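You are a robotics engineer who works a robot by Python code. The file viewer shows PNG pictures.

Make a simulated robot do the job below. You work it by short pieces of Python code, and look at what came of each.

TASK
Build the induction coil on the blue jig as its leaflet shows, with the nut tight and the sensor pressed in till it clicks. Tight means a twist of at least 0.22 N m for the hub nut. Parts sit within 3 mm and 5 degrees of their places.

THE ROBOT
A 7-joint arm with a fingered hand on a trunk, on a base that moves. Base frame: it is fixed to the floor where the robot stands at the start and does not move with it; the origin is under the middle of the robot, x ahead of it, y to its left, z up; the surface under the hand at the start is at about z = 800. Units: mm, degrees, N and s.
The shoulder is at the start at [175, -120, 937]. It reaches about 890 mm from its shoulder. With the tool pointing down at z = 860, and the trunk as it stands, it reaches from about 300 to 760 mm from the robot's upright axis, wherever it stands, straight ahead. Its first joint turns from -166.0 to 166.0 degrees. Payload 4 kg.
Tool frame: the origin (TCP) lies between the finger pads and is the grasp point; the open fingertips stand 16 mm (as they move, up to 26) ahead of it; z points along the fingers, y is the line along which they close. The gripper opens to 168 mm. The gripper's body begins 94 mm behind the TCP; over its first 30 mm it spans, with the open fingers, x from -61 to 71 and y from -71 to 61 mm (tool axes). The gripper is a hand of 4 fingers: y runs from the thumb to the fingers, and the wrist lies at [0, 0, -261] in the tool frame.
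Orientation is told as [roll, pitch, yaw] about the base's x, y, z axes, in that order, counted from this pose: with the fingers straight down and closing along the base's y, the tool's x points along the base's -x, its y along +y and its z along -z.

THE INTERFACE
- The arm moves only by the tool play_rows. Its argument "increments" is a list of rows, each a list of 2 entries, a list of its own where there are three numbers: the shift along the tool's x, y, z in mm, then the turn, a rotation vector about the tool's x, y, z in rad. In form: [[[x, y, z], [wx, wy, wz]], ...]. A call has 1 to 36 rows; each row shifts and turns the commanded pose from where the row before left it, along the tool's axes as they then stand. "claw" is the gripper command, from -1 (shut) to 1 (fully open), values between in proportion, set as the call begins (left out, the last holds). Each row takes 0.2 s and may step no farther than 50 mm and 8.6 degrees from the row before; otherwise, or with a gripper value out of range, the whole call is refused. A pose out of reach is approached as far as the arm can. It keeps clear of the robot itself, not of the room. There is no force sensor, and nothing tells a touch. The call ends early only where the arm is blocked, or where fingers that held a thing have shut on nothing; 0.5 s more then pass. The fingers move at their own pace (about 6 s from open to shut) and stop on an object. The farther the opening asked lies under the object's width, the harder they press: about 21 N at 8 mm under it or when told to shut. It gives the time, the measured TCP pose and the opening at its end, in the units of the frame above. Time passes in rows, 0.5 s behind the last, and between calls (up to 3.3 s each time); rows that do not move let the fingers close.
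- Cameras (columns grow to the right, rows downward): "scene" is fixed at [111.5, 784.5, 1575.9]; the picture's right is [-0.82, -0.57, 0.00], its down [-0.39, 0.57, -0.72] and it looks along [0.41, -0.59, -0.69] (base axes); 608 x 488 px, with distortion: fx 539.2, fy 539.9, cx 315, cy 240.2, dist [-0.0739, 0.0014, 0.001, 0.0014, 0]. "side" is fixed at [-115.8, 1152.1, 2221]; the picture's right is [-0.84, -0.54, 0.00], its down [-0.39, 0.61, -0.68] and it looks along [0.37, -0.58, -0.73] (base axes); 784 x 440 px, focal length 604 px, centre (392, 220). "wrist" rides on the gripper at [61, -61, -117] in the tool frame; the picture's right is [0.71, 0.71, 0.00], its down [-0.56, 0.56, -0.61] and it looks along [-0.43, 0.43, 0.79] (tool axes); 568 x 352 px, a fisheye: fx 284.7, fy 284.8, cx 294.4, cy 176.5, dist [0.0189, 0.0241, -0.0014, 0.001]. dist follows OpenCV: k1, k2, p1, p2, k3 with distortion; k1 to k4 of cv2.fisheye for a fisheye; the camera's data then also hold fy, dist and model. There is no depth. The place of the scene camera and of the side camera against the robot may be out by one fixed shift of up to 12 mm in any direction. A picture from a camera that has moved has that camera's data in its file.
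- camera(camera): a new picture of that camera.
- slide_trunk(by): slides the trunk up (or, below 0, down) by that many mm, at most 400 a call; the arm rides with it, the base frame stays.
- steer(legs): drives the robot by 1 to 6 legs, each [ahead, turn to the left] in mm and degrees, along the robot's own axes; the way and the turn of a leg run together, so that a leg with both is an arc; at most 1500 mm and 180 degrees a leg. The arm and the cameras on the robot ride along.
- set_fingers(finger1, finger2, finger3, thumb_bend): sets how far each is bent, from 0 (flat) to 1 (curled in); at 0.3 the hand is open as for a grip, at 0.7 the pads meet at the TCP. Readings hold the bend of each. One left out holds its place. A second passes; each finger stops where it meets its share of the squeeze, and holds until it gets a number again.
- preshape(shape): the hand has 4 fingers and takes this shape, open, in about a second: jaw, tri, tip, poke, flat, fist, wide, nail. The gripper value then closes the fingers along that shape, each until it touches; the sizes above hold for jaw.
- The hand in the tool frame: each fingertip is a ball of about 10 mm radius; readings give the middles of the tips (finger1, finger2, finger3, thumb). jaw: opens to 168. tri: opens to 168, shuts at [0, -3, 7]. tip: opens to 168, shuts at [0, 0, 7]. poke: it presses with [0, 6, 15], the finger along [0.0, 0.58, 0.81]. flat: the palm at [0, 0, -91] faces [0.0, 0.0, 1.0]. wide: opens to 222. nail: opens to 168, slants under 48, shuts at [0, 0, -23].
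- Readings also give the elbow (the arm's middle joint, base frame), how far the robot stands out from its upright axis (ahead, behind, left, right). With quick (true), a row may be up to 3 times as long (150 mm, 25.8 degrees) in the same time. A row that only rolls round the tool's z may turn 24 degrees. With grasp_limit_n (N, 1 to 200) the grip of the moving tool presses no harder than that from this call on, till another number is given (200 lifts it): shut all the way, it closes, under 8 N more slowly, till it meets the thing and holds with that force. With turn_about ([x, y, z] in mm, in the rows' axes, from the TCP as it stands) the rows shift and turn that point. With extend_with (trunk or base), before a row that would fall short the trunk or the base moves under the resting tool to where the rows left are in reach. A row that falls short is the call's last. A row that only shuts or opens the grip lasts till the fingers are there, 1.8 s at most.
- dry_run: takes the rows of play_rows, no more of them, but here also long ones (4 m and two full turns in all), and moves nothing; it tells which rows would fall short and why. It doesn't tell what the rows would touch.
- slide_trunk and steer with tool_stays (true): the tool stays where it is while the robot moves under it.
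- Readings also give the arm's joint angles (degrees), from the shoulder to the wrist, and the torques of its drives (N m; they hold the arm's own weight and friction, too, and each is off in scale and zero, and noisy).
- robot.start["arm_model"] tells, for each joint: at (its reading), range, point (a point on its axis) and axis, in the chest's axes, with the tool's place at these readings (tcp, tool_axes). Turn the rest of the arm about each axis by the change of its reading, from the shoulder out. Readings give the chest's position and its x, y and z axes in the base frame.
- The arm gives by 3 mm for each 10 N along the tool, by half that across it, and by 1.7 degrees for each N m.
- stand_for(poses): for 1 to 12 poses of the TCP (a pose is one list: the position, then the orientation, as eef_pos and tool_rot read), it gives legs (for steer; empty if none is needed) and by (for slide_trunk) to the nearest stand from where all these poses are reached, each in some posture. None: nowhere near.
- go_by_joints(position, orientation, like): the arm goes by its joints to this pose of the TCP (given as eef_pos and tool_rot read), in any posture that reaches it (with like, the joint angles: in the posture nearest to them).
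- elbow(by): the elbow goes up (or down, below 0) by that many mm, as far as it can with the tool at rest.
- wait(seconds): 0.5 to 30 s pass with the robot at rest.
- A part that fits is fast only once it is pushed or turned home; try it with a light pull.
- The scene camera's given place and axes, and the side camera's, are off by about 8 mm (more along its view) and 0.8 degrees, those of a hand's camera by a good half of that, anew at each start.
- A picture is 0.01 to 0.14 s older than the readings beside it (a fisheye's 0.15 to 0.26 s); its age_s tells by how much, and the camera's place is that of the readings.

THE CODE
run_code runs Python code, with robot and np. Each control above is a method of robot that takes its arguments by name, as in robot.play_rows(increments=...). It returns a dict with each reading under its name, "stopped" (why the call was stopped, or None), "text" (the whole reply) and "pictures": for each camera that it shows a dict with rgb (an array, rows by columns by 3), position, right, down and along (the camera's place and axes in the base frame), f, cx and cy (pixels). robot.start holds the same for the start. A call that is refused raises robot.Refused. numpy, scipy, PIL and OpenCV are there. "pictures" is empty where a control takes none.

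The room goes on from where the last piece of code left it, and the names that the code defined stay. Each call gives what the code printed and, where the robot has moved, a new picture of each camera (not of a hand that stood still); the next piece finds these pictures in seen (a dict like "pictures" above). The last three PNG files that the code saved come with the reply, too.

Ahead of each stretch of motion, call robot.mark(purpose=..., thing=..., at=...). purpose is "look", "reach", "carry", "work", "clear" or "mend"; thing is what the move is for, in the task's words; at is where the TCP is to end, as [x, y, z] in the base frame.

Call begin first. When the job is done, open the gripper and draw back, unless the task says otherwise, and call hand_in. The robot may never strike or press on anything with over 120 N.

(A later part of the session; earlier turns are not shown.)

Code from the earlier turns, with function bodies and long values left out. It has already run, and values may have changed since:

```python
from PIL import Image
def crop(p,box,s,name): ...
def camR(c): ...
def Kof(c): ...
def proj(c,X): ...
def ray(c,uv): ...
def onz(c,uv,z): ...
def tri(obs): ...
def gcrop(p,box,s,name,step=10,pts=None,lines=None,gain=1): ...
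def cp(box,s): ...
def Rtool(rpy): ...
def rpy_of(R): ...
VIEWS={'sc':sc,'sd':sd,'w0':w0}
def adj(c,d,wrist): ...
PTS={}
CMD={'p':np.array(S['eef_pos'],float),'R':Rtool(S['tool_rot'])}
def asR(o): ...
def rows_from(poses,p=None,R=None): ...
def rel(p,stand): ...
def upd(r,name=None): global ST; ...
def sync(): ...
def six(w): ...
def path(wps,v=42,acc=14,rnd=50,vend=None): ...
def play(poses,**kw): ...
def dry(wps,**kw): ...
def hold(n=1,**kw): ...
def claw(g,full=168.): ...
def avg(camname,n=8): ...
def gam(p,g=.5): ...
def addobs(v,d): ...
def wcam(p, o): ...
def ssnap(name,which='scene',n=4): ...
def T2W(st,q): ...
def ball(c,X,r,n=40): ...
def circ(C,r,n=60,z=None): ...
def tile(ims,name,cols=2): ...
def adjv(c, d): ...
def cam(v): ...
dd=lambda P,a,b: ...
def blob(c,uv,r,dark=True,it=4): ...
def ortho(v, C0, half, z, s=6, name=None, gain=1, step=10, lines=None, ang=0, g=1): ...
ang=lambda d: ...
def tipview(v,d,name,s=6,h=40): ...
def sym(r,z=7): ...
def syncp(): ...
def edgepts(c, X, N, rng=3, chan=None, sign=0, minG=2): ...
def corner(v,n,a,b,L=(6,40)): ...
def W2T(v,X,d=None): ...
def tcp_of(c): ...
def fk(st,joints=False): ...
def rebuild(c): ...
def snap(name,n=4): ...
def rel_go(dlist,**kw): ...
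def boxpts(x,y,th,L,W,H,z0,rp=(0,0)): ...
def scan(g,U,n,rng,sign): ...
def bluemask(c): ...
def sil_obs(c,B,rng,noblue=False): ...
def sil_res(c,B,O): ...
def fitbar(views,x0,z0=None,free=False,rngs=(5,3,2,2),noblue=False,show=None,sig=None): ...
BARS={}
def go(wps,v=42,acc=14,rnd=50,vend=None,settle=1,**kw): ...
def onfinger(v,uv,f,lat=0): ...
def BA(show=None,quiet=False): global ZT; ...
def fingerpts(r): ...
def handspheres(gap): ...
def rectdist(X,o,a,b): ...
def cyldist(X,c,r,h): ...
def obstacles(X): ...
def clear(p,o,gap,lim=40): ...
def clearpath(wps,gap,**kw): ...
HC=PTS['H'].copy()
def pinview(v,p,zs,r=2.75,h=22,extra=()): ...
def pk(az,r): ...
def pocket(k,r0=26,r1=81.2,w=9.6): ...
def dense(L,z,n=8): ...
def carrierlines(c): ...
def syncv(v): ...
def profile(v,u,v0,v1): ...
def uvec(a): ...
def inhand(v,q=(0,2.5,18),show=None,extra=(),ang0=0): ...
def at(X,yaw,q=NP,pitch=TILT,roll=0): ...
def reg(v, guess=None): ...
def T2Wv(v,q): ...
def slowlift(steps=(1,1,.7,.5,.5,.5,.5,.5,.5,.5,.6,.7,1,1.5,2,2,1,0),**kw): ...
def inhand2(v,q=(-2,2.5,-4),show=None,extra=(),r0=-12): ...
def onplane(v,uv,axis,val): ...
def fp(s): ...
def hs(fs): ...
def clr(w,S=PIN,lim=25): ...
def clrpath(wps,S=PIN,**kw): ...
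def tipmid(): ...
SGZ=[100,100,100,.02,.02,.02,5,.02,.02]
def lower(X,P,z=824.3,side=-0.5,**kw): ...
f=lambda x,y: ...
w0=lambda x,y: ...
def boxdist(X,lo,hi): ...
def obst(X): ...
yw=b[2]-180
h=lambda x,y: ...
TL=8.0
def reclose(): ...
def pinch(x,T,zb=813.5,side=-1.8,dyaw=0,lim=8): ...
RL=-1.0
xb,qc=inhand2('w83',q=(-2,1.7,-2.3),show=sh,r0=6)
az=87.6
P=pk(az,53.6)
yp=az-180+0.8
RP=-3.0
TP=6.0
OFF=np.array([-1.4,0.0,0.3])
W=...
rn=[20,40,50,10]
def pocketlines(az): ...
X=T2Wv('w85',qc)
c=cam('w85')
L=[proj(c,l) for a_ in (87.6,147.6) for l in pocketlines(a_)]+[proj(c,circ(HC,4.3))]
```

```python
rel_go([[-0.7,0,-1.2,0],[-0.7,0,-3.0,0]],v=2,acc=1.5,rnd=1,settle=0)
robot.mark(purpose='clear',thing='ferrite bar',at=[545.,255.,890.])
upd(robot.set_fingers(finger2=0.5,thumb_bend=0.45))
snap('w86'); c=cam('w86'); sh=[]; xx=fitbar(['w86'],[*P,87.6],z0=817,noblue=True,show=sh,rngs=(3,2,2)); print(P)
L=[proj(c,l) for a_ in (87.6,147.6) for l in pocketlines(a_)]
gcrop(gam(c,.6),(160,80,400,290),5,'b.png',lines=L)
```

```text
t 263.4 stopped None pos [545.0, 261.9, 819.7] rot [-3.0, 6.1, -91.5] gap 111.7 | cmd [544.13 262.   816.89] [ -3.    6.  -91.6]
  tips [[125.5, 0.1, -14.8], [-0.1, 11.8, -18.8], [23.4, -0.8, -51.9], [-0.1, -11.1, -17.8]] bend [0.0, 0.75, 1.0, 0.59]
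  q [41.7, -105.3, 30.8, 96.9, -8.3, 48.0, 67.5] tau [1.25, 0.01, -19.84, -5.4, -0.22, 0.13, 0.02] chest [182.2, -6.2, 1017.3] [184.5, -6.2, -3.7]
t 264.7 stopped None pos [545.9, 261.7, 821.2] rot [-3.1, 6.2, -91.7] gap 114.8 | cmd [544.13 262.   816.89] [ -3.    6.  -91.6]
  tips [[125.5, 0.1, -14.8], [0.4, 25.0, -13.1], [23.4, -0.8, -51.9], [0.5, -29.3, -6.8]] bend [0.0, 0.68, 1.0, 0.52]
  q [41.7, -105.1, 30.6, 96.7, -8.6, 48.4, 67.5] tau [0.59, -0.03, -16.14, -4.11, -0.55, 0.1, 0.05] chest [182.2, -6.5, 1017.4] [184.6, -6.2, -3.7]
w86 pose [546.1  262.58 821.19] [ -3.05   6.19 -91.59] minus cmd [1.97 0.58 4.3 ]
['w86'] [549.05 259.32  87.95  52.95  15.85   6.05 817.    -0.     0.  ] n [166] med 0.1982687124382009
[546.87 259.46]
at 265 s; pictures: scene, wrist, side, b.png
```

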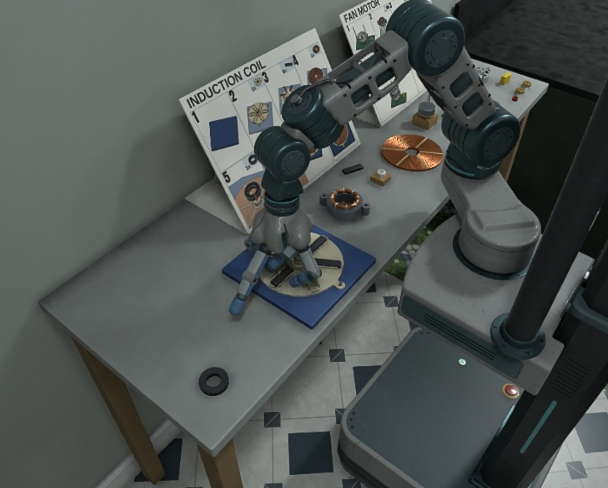

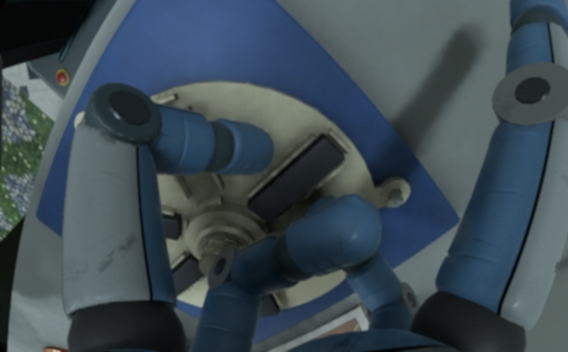

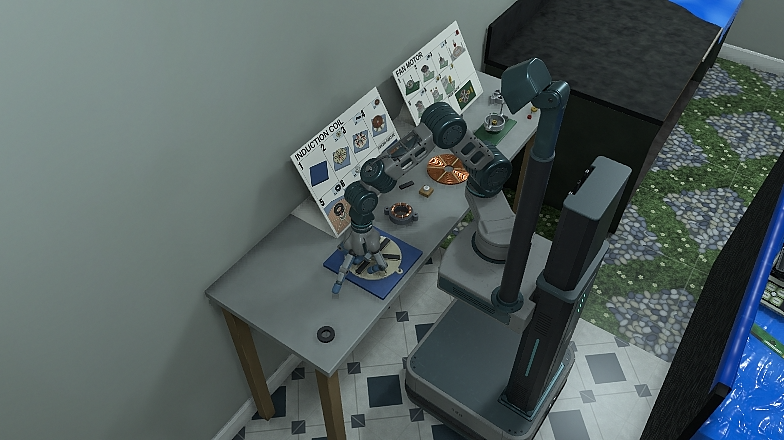

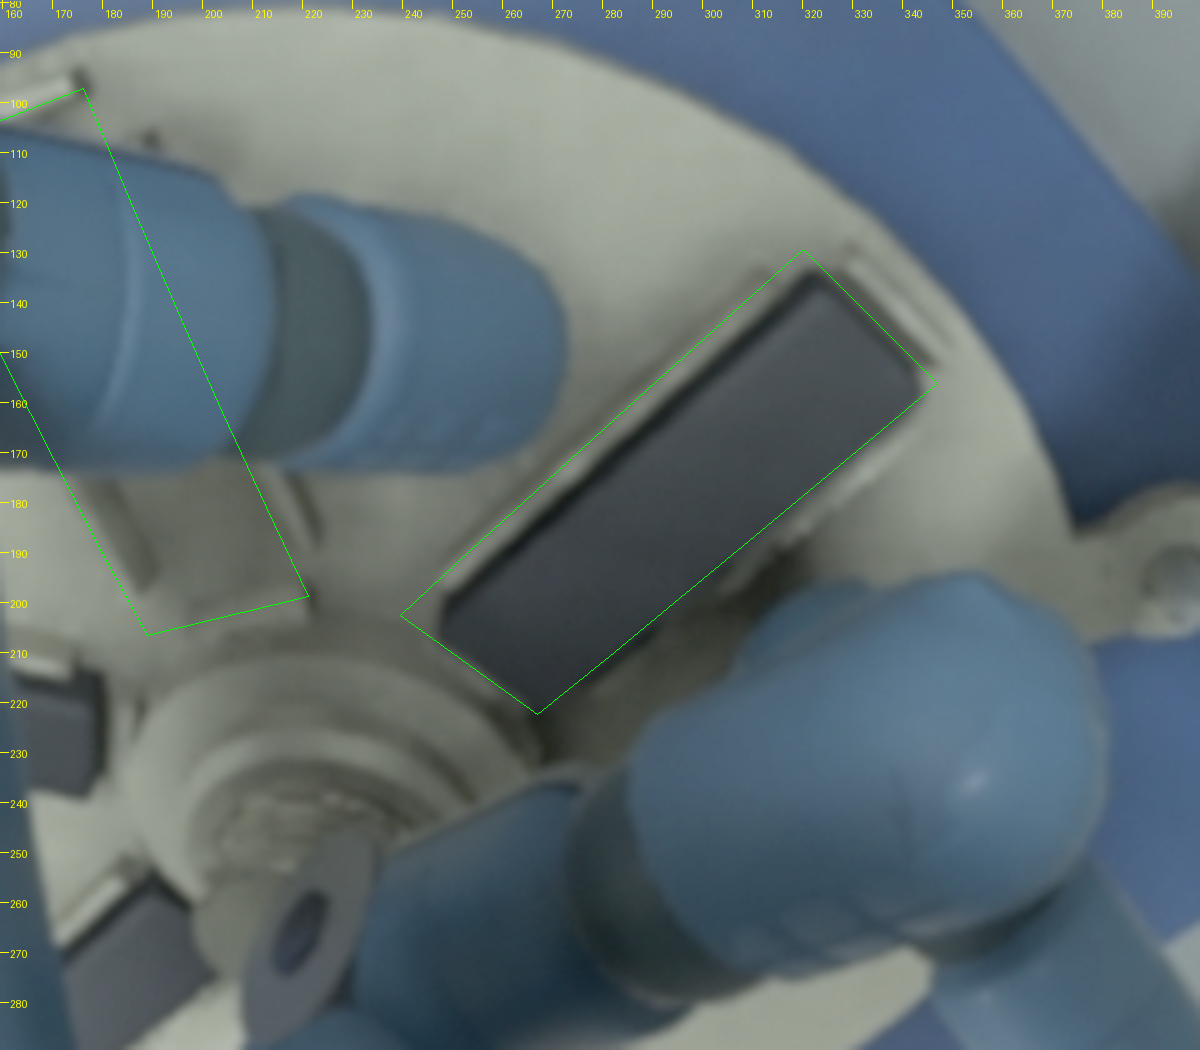

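```python
b=BARS[3]; u0=uvec(b[2])[:2]; n0=np.array([-u0[1],u0[0]]); piv=b[:2]+u0*9
for th in (45,38,30,20,10):
    c_=piv-9*uvec(th)[:2]; print(th,c_,clr(at([*c_,812],th,pitch=6,roll=-1)))
PUSH=hs(['out','nail',14,'nail']); F3=np.array([-14,0,7.5])
A=b[:2]-u0*20-n0*20.5; Bp=piv-29*uvec(27)[:2]-16*uvec(117)[:2]; print(A,Bp)
p=CMD['p'].copy()
W0=[[p[0],p[1]+3,p[2]+45,-2,5,-91.6],[548,215,893,0,3,-70]]
W=[[575,-60,893,0,3,20],at([*A,870],27,F3,3),at([*A,826],27,F3,3)]
print(clrpath(W0+W+[at([*A,812.3],27,F3,3),at([*Bp,812.3],27,F3,3)],PUSH,rnd=20)); dry(W0+W,rnd=20)
```

```text
45 [ 625.11 -120.43] {'board': (-7.3, 3, -51), 'stator': (22.6, 1, -51), 'sensor': (20.3, 1, -34)}
38 [ 624.38 -119.61] {'board': (-1.3, 3, -51), 'stator': (17.5, 1, -51)}
30 [ 623.68 -118.57] {'board': (6.2, 3, -51), 'stator': (14.1, 1, -51), 'sensor': (20.6, 0, -32)}
20 [ 623.02 -117.15] {'board': (11.1, 2, -42), 'stator': (13.1, 1, -51), 'sensor': (13.5, 0, -32)}
10 [ 622.61 -115.63] {'board': (10.3, 2, -42), 'stator': (15.9, 1, -51), 'sensor': (14.4, 0, -46)}
[ 636.61 -149.21] [ 612.9  -141.49]
{'hub': (-5.7, 2, -26, [544.0, 263.0, 827.0]), 'board': (15.4, 2, -42, [624.0, -155.0, 827.0]), 'sensor': (23.0, 1, -23, [601.0, -148.0, 821.0])}
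23 every row is in reach
fingertips at the last pose, as now bent (base frame): [[512.0, -212.0, 857.0], [613.0, -133.0, 848.0], [605.0, -165.0, 888.0], [637.0, -181.0, 842.0]]
at 265 s; pictures: scene, wrist, side
```

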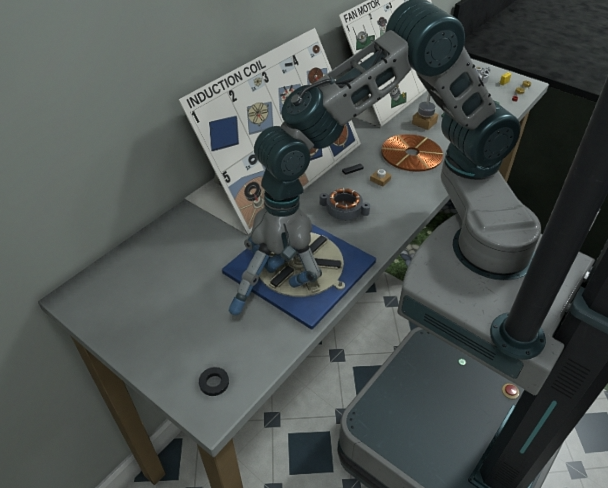

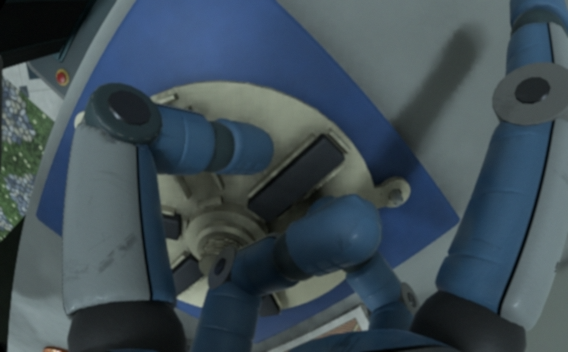

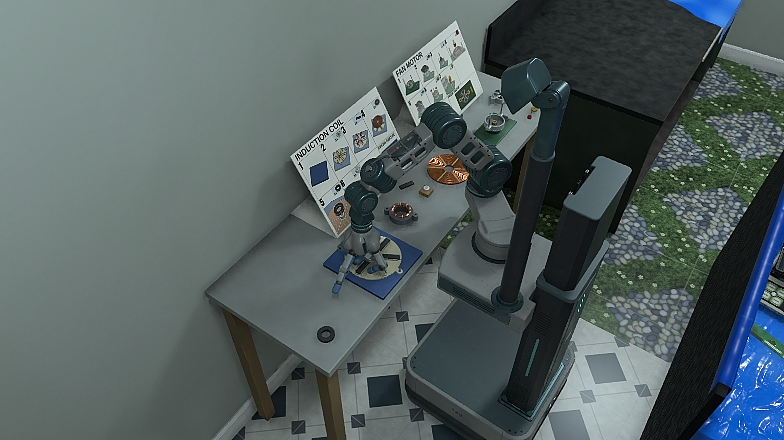

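```python
robot.mark(purpose='clear',thing='ferrite bar',at=[546.,250.,890.])
go([[p[0],p[1]+3,p[2]+45,-2,5,-91.6],[546,250,890,0,3,-85]],v=26,acc=8,vend=16,rnd=20,settle=0)
wA=at([*A,826],22,F3,3)
robot.mark(purpose='reach',thing='ferrite bar by the leaflet',at=[float(v) for v in wA[:3]])
W=[[560,100,900,0,3,-40],[578,-130,897,0,3,20]]
print(clrpath(W,hs(['out','nail','out','nail'])))
go(W,v=40,acc=12,vend=12,settle=0,claw=claw(13),grasp_limit_n=200)
upd(robot.set_fingers(finger3=0.68,finger1=0.0))
snap('w87'); ssnap('sc87'); ssnap('sd87','side')
Image.fromarray(gam(cam('w87'),.7)).resize((1136,704),Image.BICUBIC).save('a.png')
sh=[]; x=fitbar(['w87'],b,show=sh,noblue=True); tile(sh,'c.png')
print(clrpath([at([*A,872],22,F3,3)],hs(['out','nail',70,'nail'])))
```

```text
t 266.4 stopped None pos [545.7, 251.2, 892.0] rot [0.1, 3.0, -85.2] gap 123.1 | cmd [546. 250. 890.] [ -0.   3. -85.]
  tips [[125.5, 0.1, -14.8], [0.2, 32.7, -5.5], [23.4, -0.8, -51.9], [-0.4, -52.5, 3.5]] bend [0.0, 0.61, 1.0, 0.46]
  q [38.6, -105.2, 21.6, 95.2, -2.9, 60.5, 60.4] tau [0.73, 0.72, -18.38, -6.72, -0.06, -0.1, -0.01] chest [182.3, -6.2, 1017.3] [184.5, -6.2, -3.7]
{'board': (15.5, 2, -14, [575.0, -90.0, 898.0])}
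t 270.4 stopped None pos [576.8, -131.5, 897.0] rot [0.1, 2.8, 19.9] gap 12.5 | cmd [ 578. -130.  897.] [-0.  3. 20.]
  tips [[123.4, 0.4, -13.4], [-0.3, 16.7, -23.5], [-124.3, -0.4, -11.6], [0.2, -15.9, -22.1]] bend [0.04, 0.75, 0.05, 0.53]
  q [70.6, -82.7, 1.6, 120.0, 0.9, 61.1, -102.5] tau [1.07, 0.4, -11.41, -6.4, -0.09, 0.08, 0.05] chest [182.2, -6.5, 1017.3] [184.5, -6.2, -3.7]
t 271.6 stopped None pos [576.7, -131.3, 897.0] rot [0.1, 2.8, 19.8] gap 115.3 | cmd [ 578. -130.  897.] [-0.  3. 20.]
  tips [[129.4, -1.4, -18.1], [-0.3, 16.7, -23.5], [-91.7, -0.4, 7.9], [0.2, -15.9, -22.1]] bend [0.0, 0.75, 0.3, 0.53]
  q [70.6, -82.7, 1.6, 120.1, 1.0, 61.1, -102.4] tau [1.28, 0.36, -11.67, -6.26, 0.0, 0.02, 0.0] chest [182.2, -6.4, 1017.3] [184.5, -6.2, -3.7]
w87 pose [ 576.82 -131.29  897.97] [ 0.13  2.79 19.81] minus cmd [-1.18 -1.29  0.97]
['w87'] [ 626.99 -122.8    63.37   52.     15.15    6.    800.77    0.      0.  ] n [60] med 0.09596014381531866
{'board': (5.9, 2, 6, [624.0, -154.0, 880.0])}
at 272 s; pictures: scene, wrist, side, a.png, c.png
```

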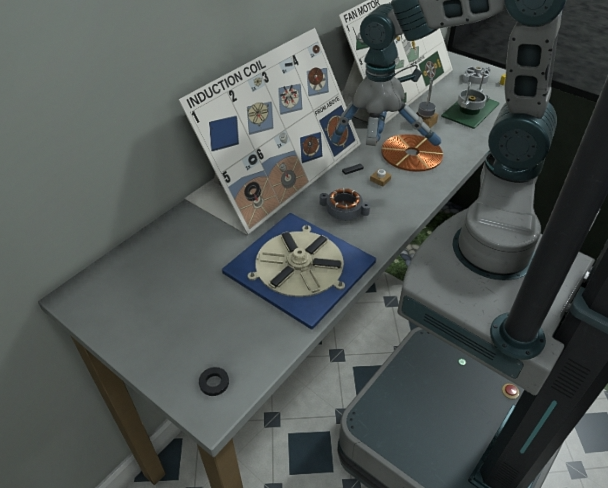

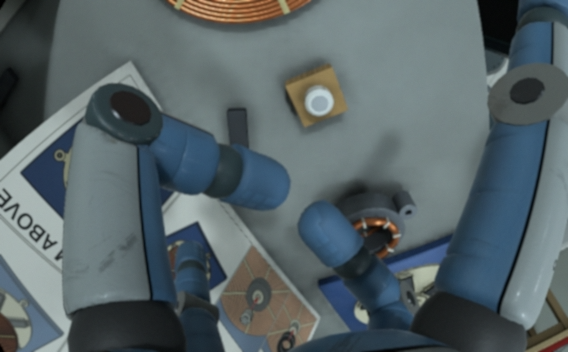

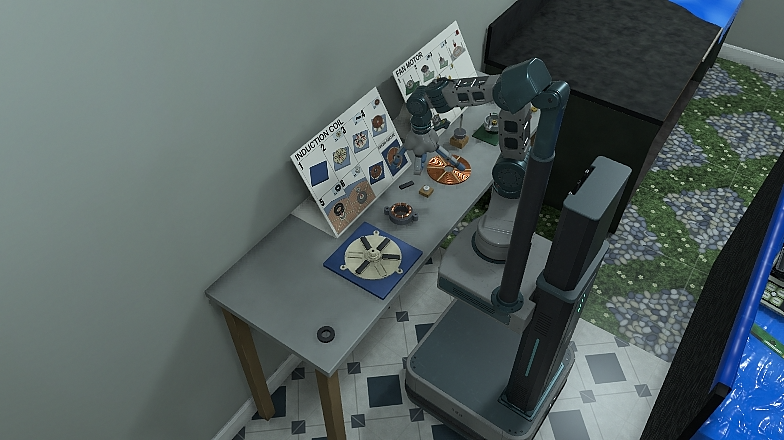

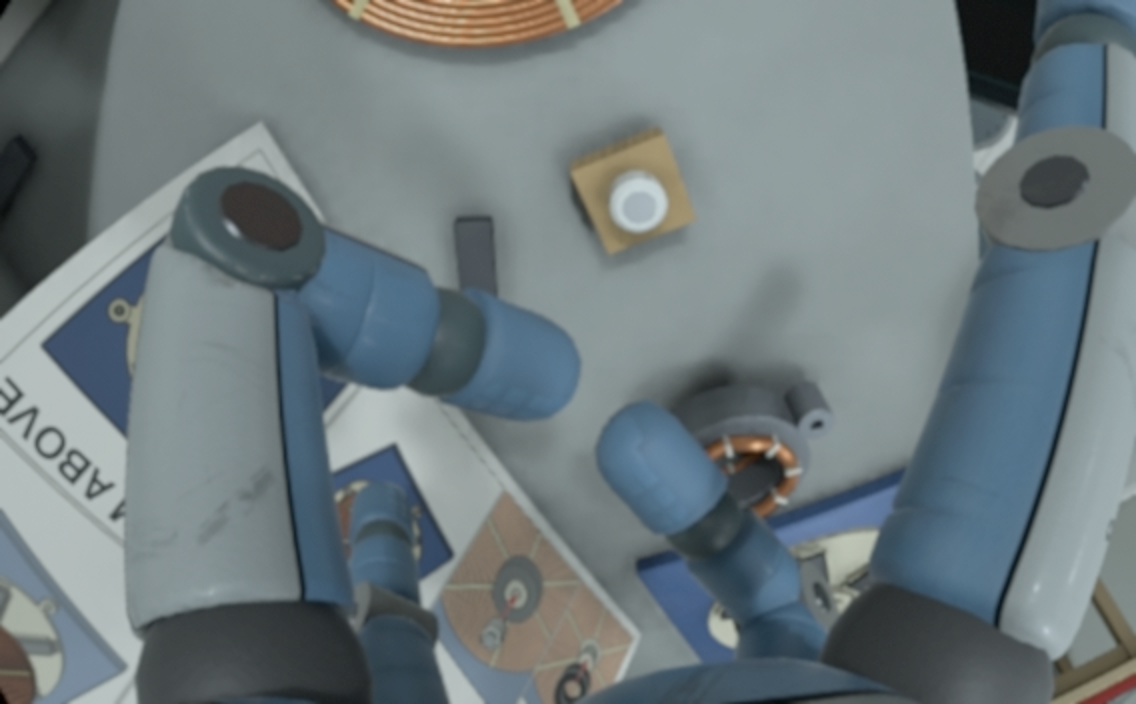

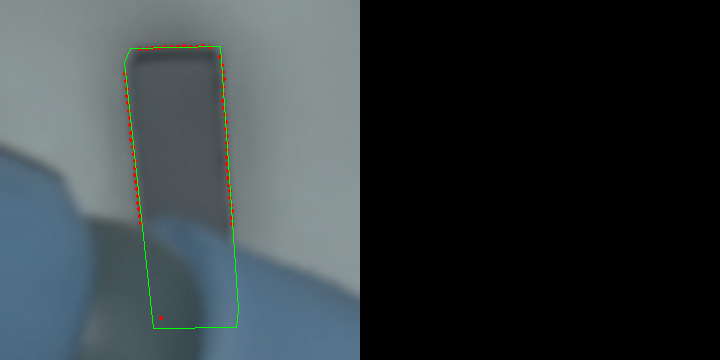

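```python
b=BARS[3]=x.copy(); u0=uvec(b[2])[:2]; n0=np.array([-u0[1],u0[0]]); piv=b[:2]+u0*9.5
A=b[:2]-u0*19-n0*21
OFF=np.array([-1.2,-1.0,0.6]); wA=at(np.r_[A,827]-OFF,22,F3,3)
go([at(np.r_[A,882]-OFF-[3,0,0],22,F3,3),wA],v=10,acc=3,vend=4,rnd=25)
snap('w88'); st=VIEWS['w88']['st']; T=T2W(st,st['fingertips']); print(T,A)
sh=[]; x=fitbar(['w88'],b,show=sh,noblue=True); tile(sh,'c.png')
```

```text
t 274.7 stopped None pos [624.8, -153.0, 835.2] rot [0.0, 3.1, 21.7] gap 115.3 | cmd [ 625.85 -153.29  834.62] [ 0.  3. 22.]
  tips [[129.4, -1.4, -18.1], [-0.3, 16.7, -23.5], [-14.4, -0.8, 6.9], [0.2, -15.9, -22.1]] bend [0.0, 0.75, 0.68, 0.53]
  q [72.1, -79.9, 18.0, 112.5, 1.4, 52.4, -108.9] tau [1.43, 0.15, -15.81, -5.47, 0.01, -0.06, -0.01] chest [182.3, -6.4, 1017.0] [184.5, -6.2, -3.7]
w88 pose [ 625.01 -153.48  836.08] [ 0.06  3.02 21.76] minus cmd [-0.84 -0.19  1.46]
[[ 506.41 -202.36  860.97]
 [ 620.25 -137.42  859.55]
 [ 638.32 -149.02  828.43]
 [ 631.81 -167.91  858.14]] [ 637.25 -149.2 ]
['w88'] [ 627.71 -122.63   63.23   51.96   15.04    6.    800.77   -0.      0.  ] n [86] med 0.10492514797278485
at 275 s; pictures: scene, wrist, side, c.png
```

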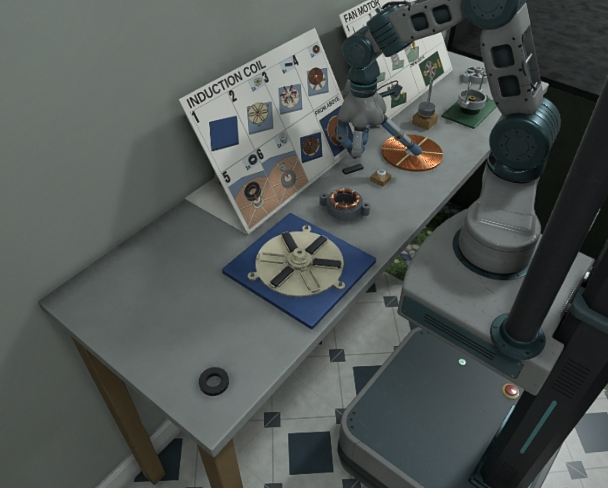

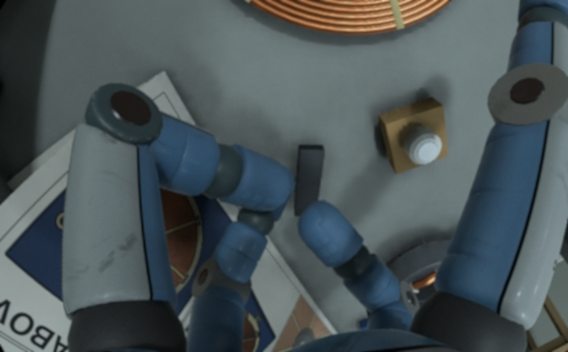

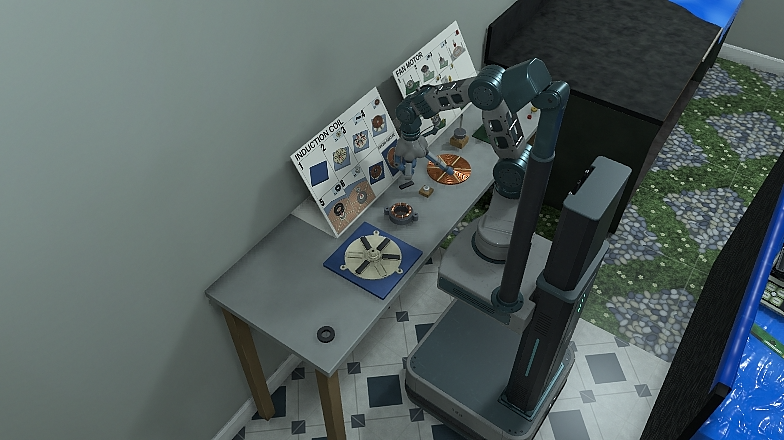

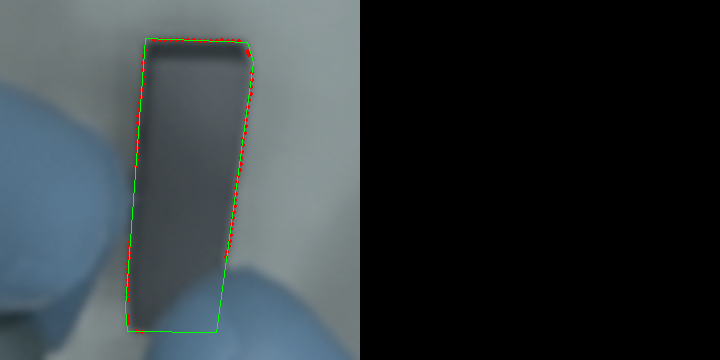

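```python
b=BARS[3]=x.copy(); u0=uvec(b[2])[:2]; piv=b[:2]+u0*22
OFF=np.array([-0.6,-0.2,1.3])
arc=[piv-41*uvec(t)[:2]-15.5*uvec(t+90)[:2] for t in (b[2],52,41,30)]
W=[at(np.r_[A,812]-OFF,22,F3,3)]+[at(np.r_[q,812]-OFF,22+2*i,F3,3) for i,q in enumerate(arc)]
robot.mark(purpose='work',thing='ferrite bar by the leaflet',at=[float(v) for v in W[-1][:3]])
print(clrpath(W,PUSH,rnd=3))
go(W,v=5,acc=3,rnd=3,settle=1)
snap('w89'); sh=[]; c_=piv-22*uvec(30)[:2]; x=fitbar(['w89'],[*c_,30],show=sh,noblue=True,rngs=(8,5,3,2)); tile(sh,'c.png'); print(clr(at([*x[:2],812],x[2],pitch=6,roll=-1)))
```

```text
{'board': (11.6, 2, -42, [623.0, -152.0, 819.0]), 'sensor': (20.2, 1, -23, [598.0, -143.0, 819.0])}
t 277.4 stopped None pos [596.9, -143.7, 820.8] rot [-0.2, 2.9, 27.8] gap 115.3 | cmd [ 598.47 -143.09  818.92] [ 0.  3. 28.]
  tips [[129.4, -1.4, -18.1], [-0.3, 16.7, -23.5], [-14.4, -0.8, 6.9], [0.2, -15.9, -22.1]] bend [0.0, 0.75, 0.68, 0.53]
  q [73.8, -84.3, 15.7, 119.7, 1.9, 47.1, -112.5] tau [1.37, 0.05, -15.13, -5.03, -0.06, 0.04, 0.01] chest [182.2, -6.3, 1017.0] [184.5, -6.2, -3.7]
w89 pose [ 596.75 -142.71  820.71] [-0.19  2.83 27.79] minus cmd [-1.72  0.38  1.79]
['w89'] [ 611.87 -112.84   41.84   52.01   14.97    6.    800.77    0.     -0.  ] n [79] med 0.09697192409161971
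{'board': (6.8, 3, -51), 'stator': (11.7, 1, -51), 'sensor': (18.1, 1, -26)}
at 277 s; pictures: scene, wrist, side, c.png
```

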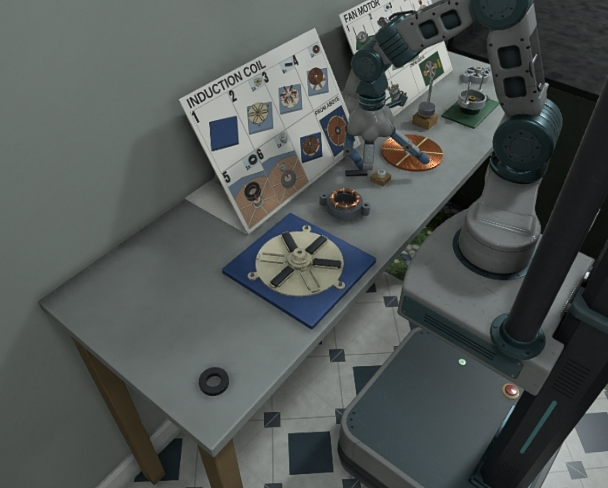

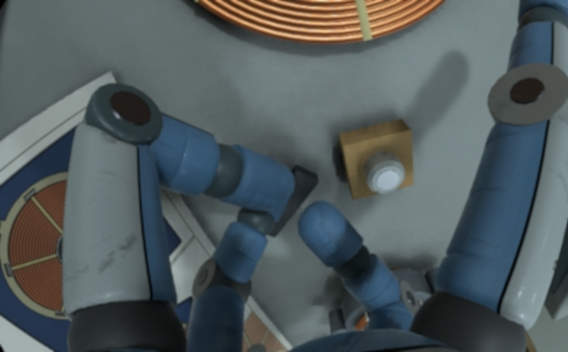

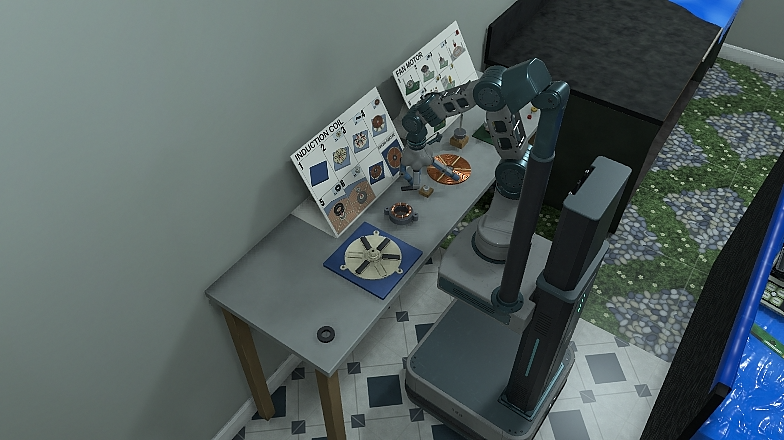

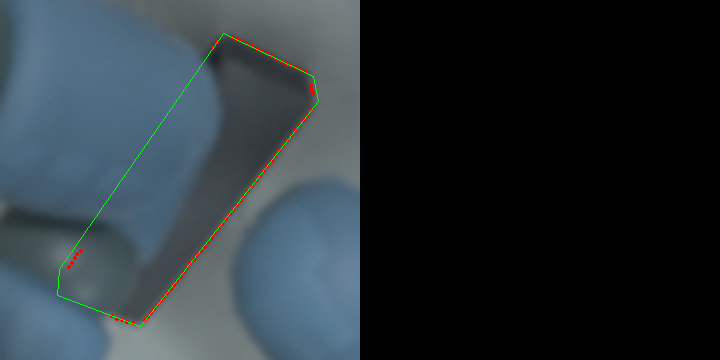

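```python
b=BARS[3]=x.copy(); yw=b[2]; TL=5.5; RL=-1.0; yv=Rtool([0,0,yw])[:,1]; OFF=np.array([-1.2,0.0,1.3])
w=at(np.r_[x[:2],822]-OFF,yw,tipmid(),pitch=TL,roll=RL)
robot.mark(purpose='reach',thing='ferrite bar',at=[float(v) for v in w[:3]])
p=CMD['p'].copy()
go([[p[0]+1,p[1]-2,p[2]+15,0,3,28],[w[0]-1,w[1],834,*w[3:]]],v=12,acc=5,rnd=6,settle=0)
upd(robot.set_fingers(finger3=1.0)); upd(robot.wait(seconds=3.0))
go([w],v=8,acc=3,vend=3)
snap('w90'); st=VIEWS['w90']['st']; T=T2W(st,st['fingertips']); print(T,(T[1]+T[3])/2)
sh=[]; x=fitbar(['w90'],b,show=sh,noblue=True,sig=SGZ); tile(sh,'a.png')
```

```text
t 279.7 stopped None pos [610.5, -115.2, 836.1] rot [-1.1, 5.4, 41.9] gap 115.3 | cmd [ 610.97 -114.89  834.  ] [-1.    5.5  41.84]
  tips [[129.4, -1.4, -18.1], [-0.3, 16.7, -23.5], [-14.4, -0.8, 6.9], [0.2, -15.9, -22.1]] bend [0.0, 0.75, 0.68, 0.53]
  q [68.1, -85.7, 15.0, 117.2, 5.7, 51.9, -122.5] tau [1.44, 0.27, -15.42, -5.4, 0.04, -0.05, -0.04] chest [182.1, -6.4, 1017.0] [184.5, -6.2, -3.7]
t 281.0 stopped None pos [610.5, -115.5, 836.0] rot [-1.2, 5.3, 41.8] gap 115.3 | cmd [ 610.97 -114.89  834.  ] [-1.    5.5  41.84]
  tips [[129.4, -1.4, -18.1], [-0.3, 16.7, -23.5], [14.4, -0.7, -13.3], [0.2, -15.9, -22.1]] bend [0.0, 0.74, 0.83, 0.53]
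  q [68.2, -85.7, 14.9, 117.2, 5.6, 51.9, -122.5] tau [1.19, 0.08, -14.96, -5.64, 0.08, 0.1, -0.01] chest [182.2, -6.4, 1017.0] [184.5, -6.2, -3.7]
t 284.0 stopped None pos [610.5, -115.5, 836.0] rot [-1.2, 5.3, 41.8] gap 115.3 | cmd [ 610.97 -114.89  834.  ] [-1.    5.5  41.84]
  tips [[129.4, -1.4, -18.1], [-0.3, 16.7, -23.5], [23.4, -0.1, -50.7], [0.2, -15.9, -22.1]] bend [0.0, 0.74, 0.99, 0.53]
  q [68.2, -85.7, 15.0, 117.2, 5.6, 51.9, -122.5] tau [0.99, 0.49, -15.01, -5.55, 0.09, 0.06, 0.03] chest [182.2, -6.4, 1017.0] [184.5, -6.2, -3.7]
t 285.7 stopped None pos [610.0, -116.5, 800.0] rot [-1.2, 5.3, 41.8] gap 115.3 | cmd [ 611.97 -114.89  798.02] [-1.    5.5  41.84]
  tips [[129.4, -1.4, -18.1], [-0.3, 16.7, -23.5], [23.3, -0.2, -52.3], [0.2, -15.9, -22.1]] bend [0.0, 0.74, 1.0, 0.53]
  q [67.8, -85.0, 20.0, 118.8, 5.0, 45.2, -121.9] tau [1.33, 0.17, -15.94, -4.94, 0.06, 0.01, 0.02] chest [182.3, -6.4, 1017.0] [184.5, -6.2, -3.7]
w90 pose [ 610.19 -115.45  800.66] [-1.12  5.26 41.82] minus cmd [-1.78 -0.55  2.65]
[[ 516.09 -201.03  830.57]
 [ 600.56 -101.05  823.71]
 [ 595.92 -127.11  854.87]
 [ 621.88 -125.74  822.99]] [ 611.22 -113.39  823.35]
['w90'] [ 611.93 -113.72   39.43   52.     15.05    6.    800.39   -0.      0.  ] n [120] med 0.10079201606176964
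at 286 s; pictures: scene, wrist, side, a.png
```

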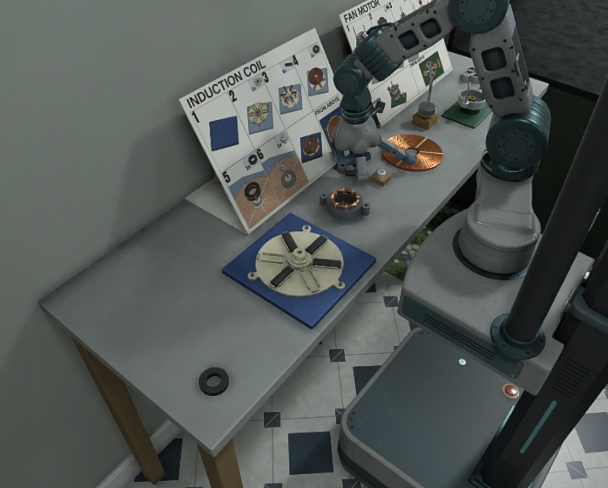

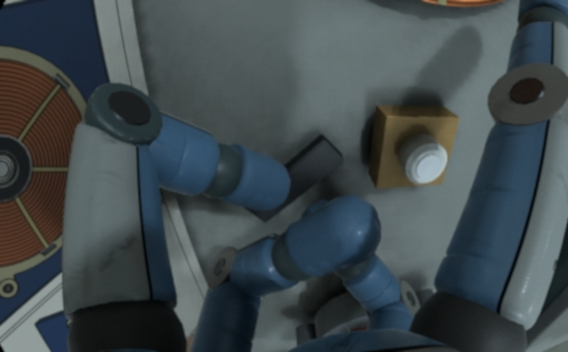

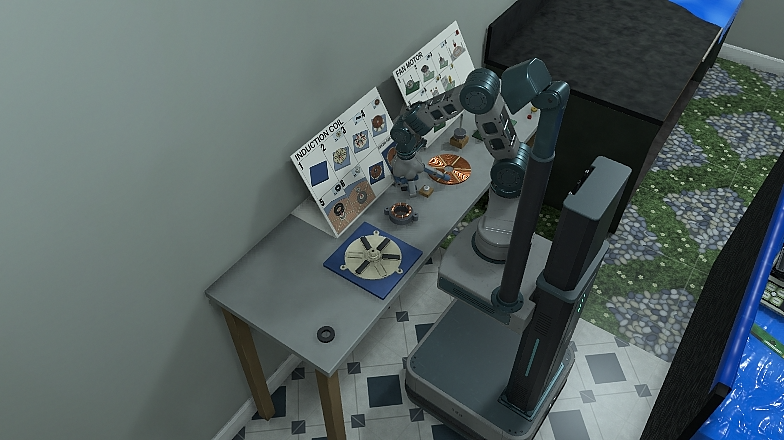

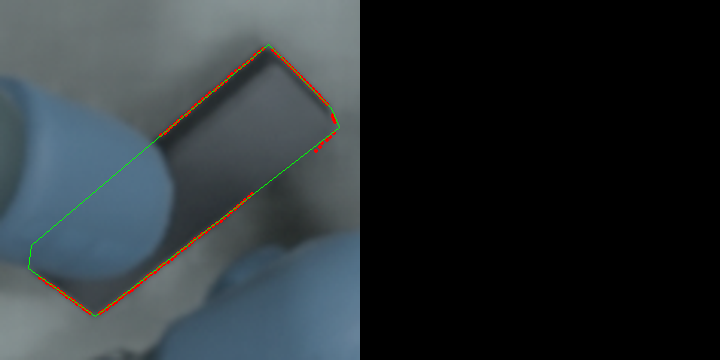

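```python
pinch(x,T,zb=812.9,side=-0.2,dyaw=-2.3,lim=9); snap('w91')
az=27.6; P=pk(az,53.6); robot.mark(purpose='carry',thing='ferrite bar',at=[float(P[0]),float(P[1]),819.])
LIFT=(1,1,.8,.6,.6,.6,.6,.6,.7,1,1.5,2,2,1,0)
slowlift(LIFT); snap('w92')
sh=[gcrop(gam(cam(k),.5),(230,130,355,255),4,None) for k in ('w91','w92')]; xb,qc=inhand2('w92',q=(-2,1.5,-3),show=sh,r0=0); tile(sh,'a.png',3)
```

```text
shift [  0.84  -0.48 -10.45]
t 287.5 stopped None pos [613.3, -116.6, 788.5] rot [-1.1, 5.3, 39.7] gap 116.8 | cmd [ 612.74 -115.31  787.57] [-1.    5.5  39.54]
  tips [[130.2, -0.3, -20.0], [-0.3, 16.7, -23.5], [23.3, -0.2, -52.3], [0.2, -15.9, -22.1]] bend [0.0, 0.75, 1.0, 0.53]
  q [70.6, -87.6, 23.2, 116.5, 4.7, 44.5, -119.6] tau [1.08, 0.65, -16.8, -5.13, 0.04, -0.01, -0.02] chest [182.4, -6.3, 1016.8] [184.5, -6.2, -3.7]
t 288.4 stopped None pos [614.5, -116.5, 790.8] rot [-1.3, 4.9, 39.4] gap 116.3 | cmd [ 612.74 -115.31  787.57] [-1.    5.5  39.54]
  tips [[130.2, -0.3, -20.0], [-0.1, 16.3, -20.0], [23.3, -0.2, -52.3], [-0.1, -12.1, -19.8]] bend [0.0, 0.74, 1.0, 0.57]
  q [70.7, -87.5, 22.8, 116.4, 4.8, 44.7, -119.7] tau [0.92, -0.58, -12.02, -2.81, -0.66, 0.5, -0.02] chest [182.0, -6.5, 1016.9] [184.6, -6.2, -3.7]
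w91 pose [ 613.77 -116.42  791.23] [-1.25  4.98 39.39] minus cmd [ 1.02 -1.11  3.66]
t 291.8 stopped None pos [611.0, -116.5, 802.8] rot [-1.1, 5.3, 39.6] gap 116.2 | cmd [ 612.74 -115.31  801.57] [-1.    5.5  39.54]
  tips [[130.2, -0.3, -20.0], [0.0, 14.6, -15.9], [23.3, -0.2, -52.3], [-0.1, -10.3, -15.0]] bend [0.0, 0.74, 1.0, 0.6]
  q [70.5, -87.5, 20.9, 116.5, 4.9, 46.7, -119.9] tau [1.17, 0.28, -16.01, -5.23, 0.12, 0.11, -0.02] chest [182.3, -6.4, 1016.8] [184.5, -6.2, -3.7]
w92 pose [ 611.14 -116.53  802.43] [-1.1   5.25 39.6 ] minus cmd [-1.61 -1.22  0.87]
[ 611.1  -114.25   39.65   52.     15.04    6.    802.46    0.77    0.83] centre in tool [-1.14  1.72 -3.17] dyaw 0.05544126510520897 [107] 0.10300362468715624
at 292 s; pictures: scene, wrist, side, a.png
```

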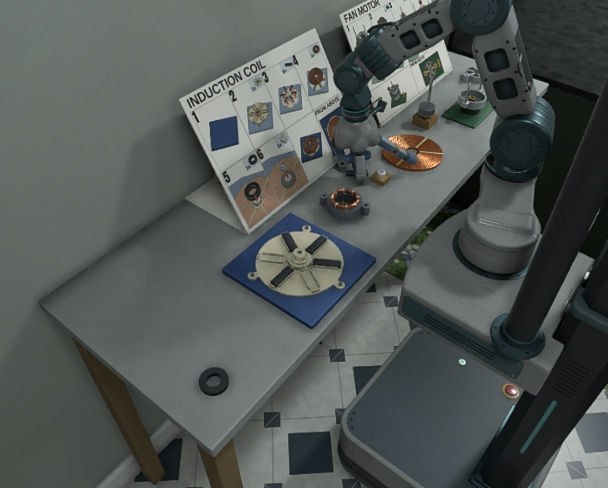

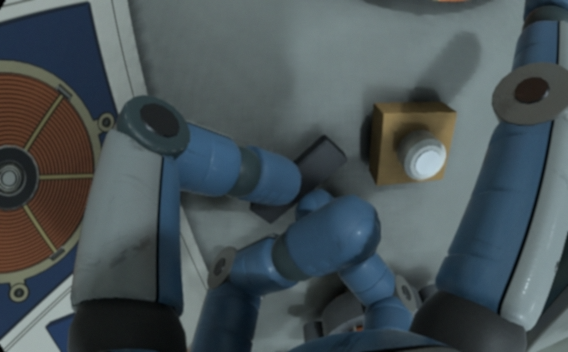

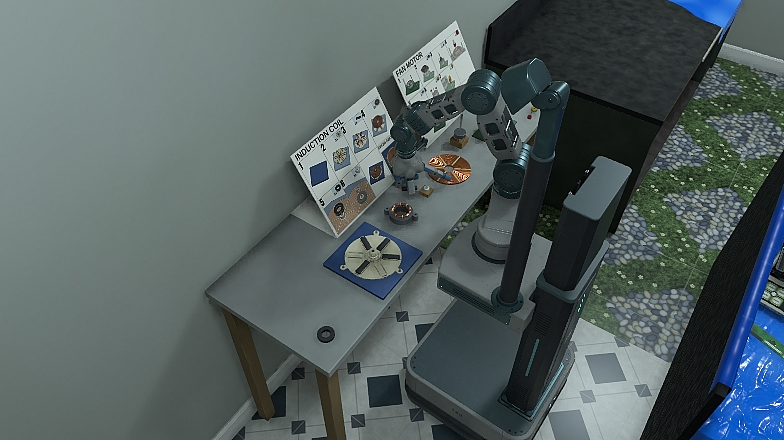

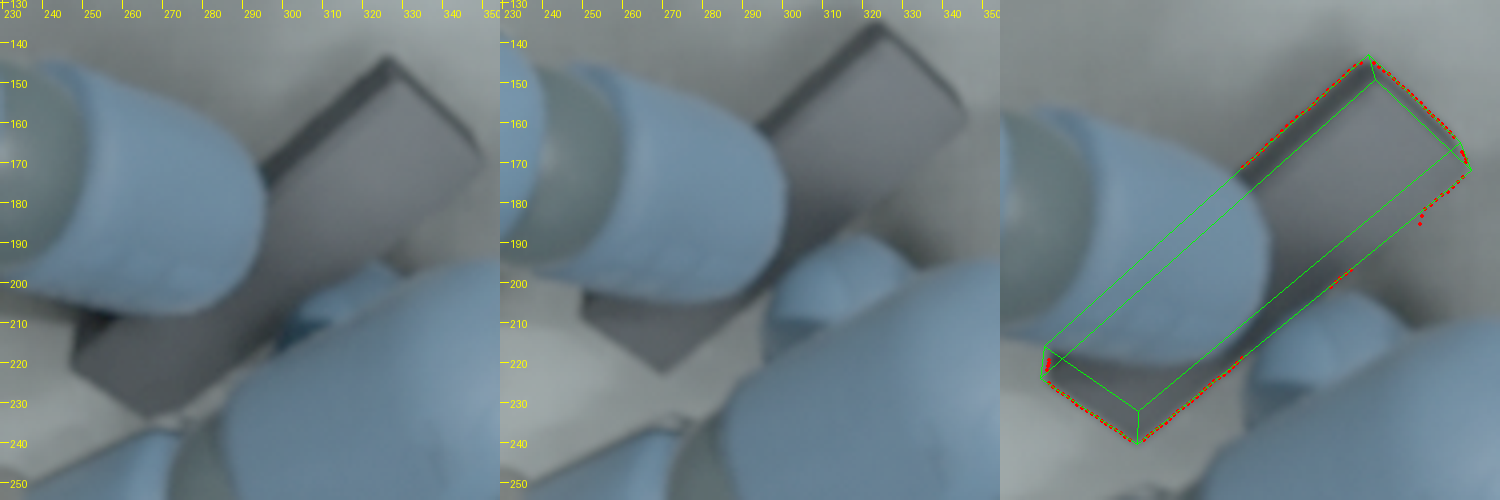

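```python
slowlift((.7,1,1.5,2.5,3,2.5,1,0)); snap('w93')
sh=[gcrop(gam(cam(k),.5),(230,120,365,255),3.7,None) for k in ('w92','w93')]; xb,qc=inhand2('w93',q=(-1,1.7,0),show=sh,r0=0); tile(sh,'a.png',3)
```

```text
t 293.5 stopped None pos [611.8, -115.9, 815.3] rot [-1.1, 5.3, 39.6] gap 116.2 | cmd [ 612.74 -115.31  813.77] [-1.    5.5  39.54]
  tips [[130.2, -0.3, -20.0], [0.0, 14.6, -15.9], [23.3, -0.2, -52.3], [-0.2, -9.2, -15.6]] bend [0.0, 0.74, 1.0, 0.6]
  q [70.2, -87.3, 19.0, 116.1, 5.1, 49.0, -120.2] tau [1.53, 0.32, -15.46, -5.25, 0.08, 0.06, 0.01] chest [182.2, -6.4, 1016.8] [184.5, -6.2, -3.7]
w93 pose [ 611.82 -115.8   815.97] [-1.09  5.26 39.62] minus cmd [-0.92 -0.49  2.2 ]
[ 611.58 -113.47   40.01   52.     15.05    6.    815.08   -1.44    1.1 ] centre in tool [-1.1   1.91 -2.25] dyaw 0.3984793280450347 [96] 0.09630078041078541
at 293 s; pictures: scene, wrist, side, a.png
```

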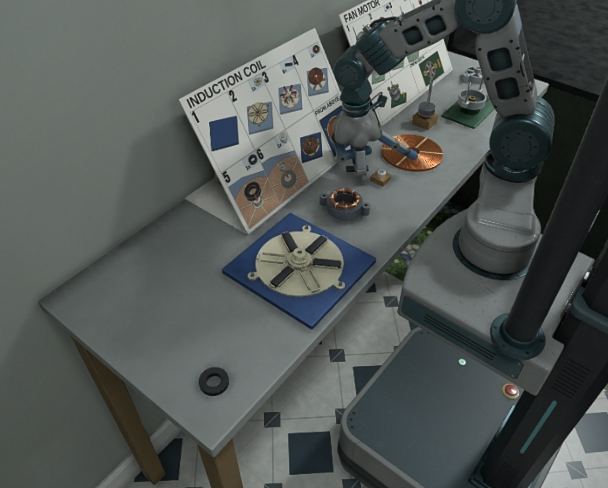

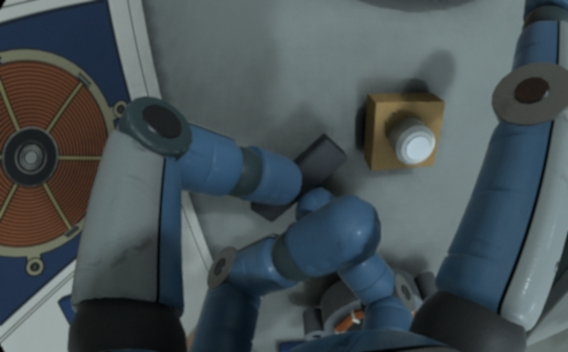

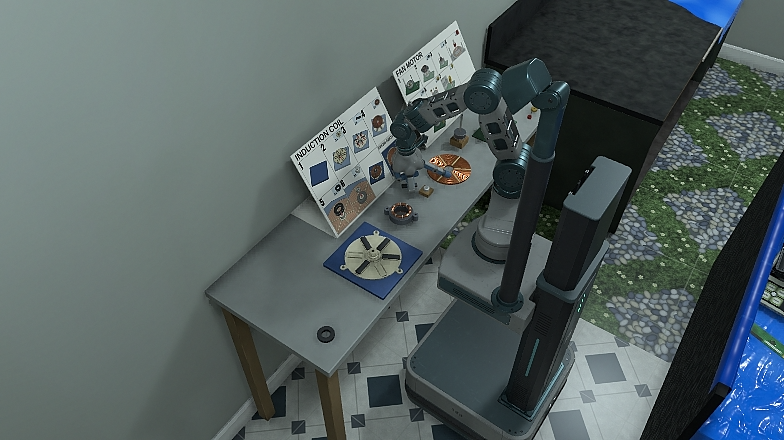

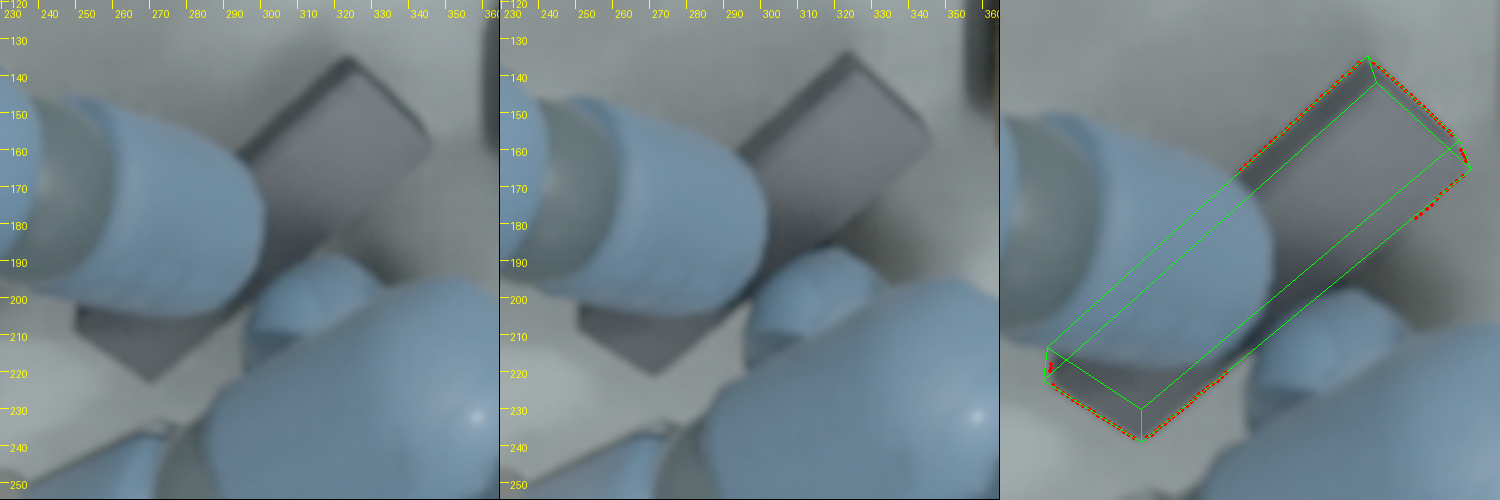

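```python
yp=az-0.3; RP=-0.5; TP=4.5; OFF=np.array([-1.0,-0.3,0.8])
W=[at([607,-110,862],39,qc,TL,RL),at([603,110,863],31,qc,5,RP),at(np.r_[P,850]-OFF+[1,-6,0],yp,qc,TP,RP),at(np.r_[P,830]-OFF,yp,qc,TP,RP)]
rn=[22,40,12]; print(clrpath(W,rnd=rn),len(path(W,24,3.5,rn,2.6)))
go(W,v=24,acc=3.5,vend=2.6,rnd=rn,settle=2)
snap('w94'); reg('w94'); X=T2Wv('w94',qc); print(X,P); c=cam('w94')
gcrop(gam(c,.6),(200,80,420,260),5,'b.png',lines=[proj(c,l) for a_ in (az,az-60) for l in pocketlines(a_)]+[proj(c,circ(HC,4.3))])
```

```text
{'board': (24.8, 3, -51, [612.0, -115.0, 823.0])} 25
t 298.9 stopped None pos [593.3, 228.9, 827.2] rot [-0.7, 4.4, 27.2] gap 116.2 | cmd [592.88 228.74 827.06] [-0.5  4.5 27.3]
  tips [[130.2, -0.3, -20.0], [0.0, 14.6, -15.9], [23.3, -0.2, -52.3], [-0.2, -9.2, -15.6]] bend [0.0, 0.74, 1.0, 0.6]
  q [34.1, -93.6, 31.7, 92.9, -3.1, 59.5, -59.0] tau [1.79, 0.3, -20.84, -5.74, -0.13, 0.15, -0.01] chest [182.3, -6.3, 1017.6] [184.5, -6.2, -3.7]
w94 pose [593.07 229.27 827.95] [-0.58  4.39 27.25] minus cmd [0.19 0.53 0.9 ]
reg w94 [-0.03 -0.89  0.  ]
[[593.28 230.68 830.1 ]] [592.13 230.74]
at 299 s; pictures: scene, wrist, side, b.png
```

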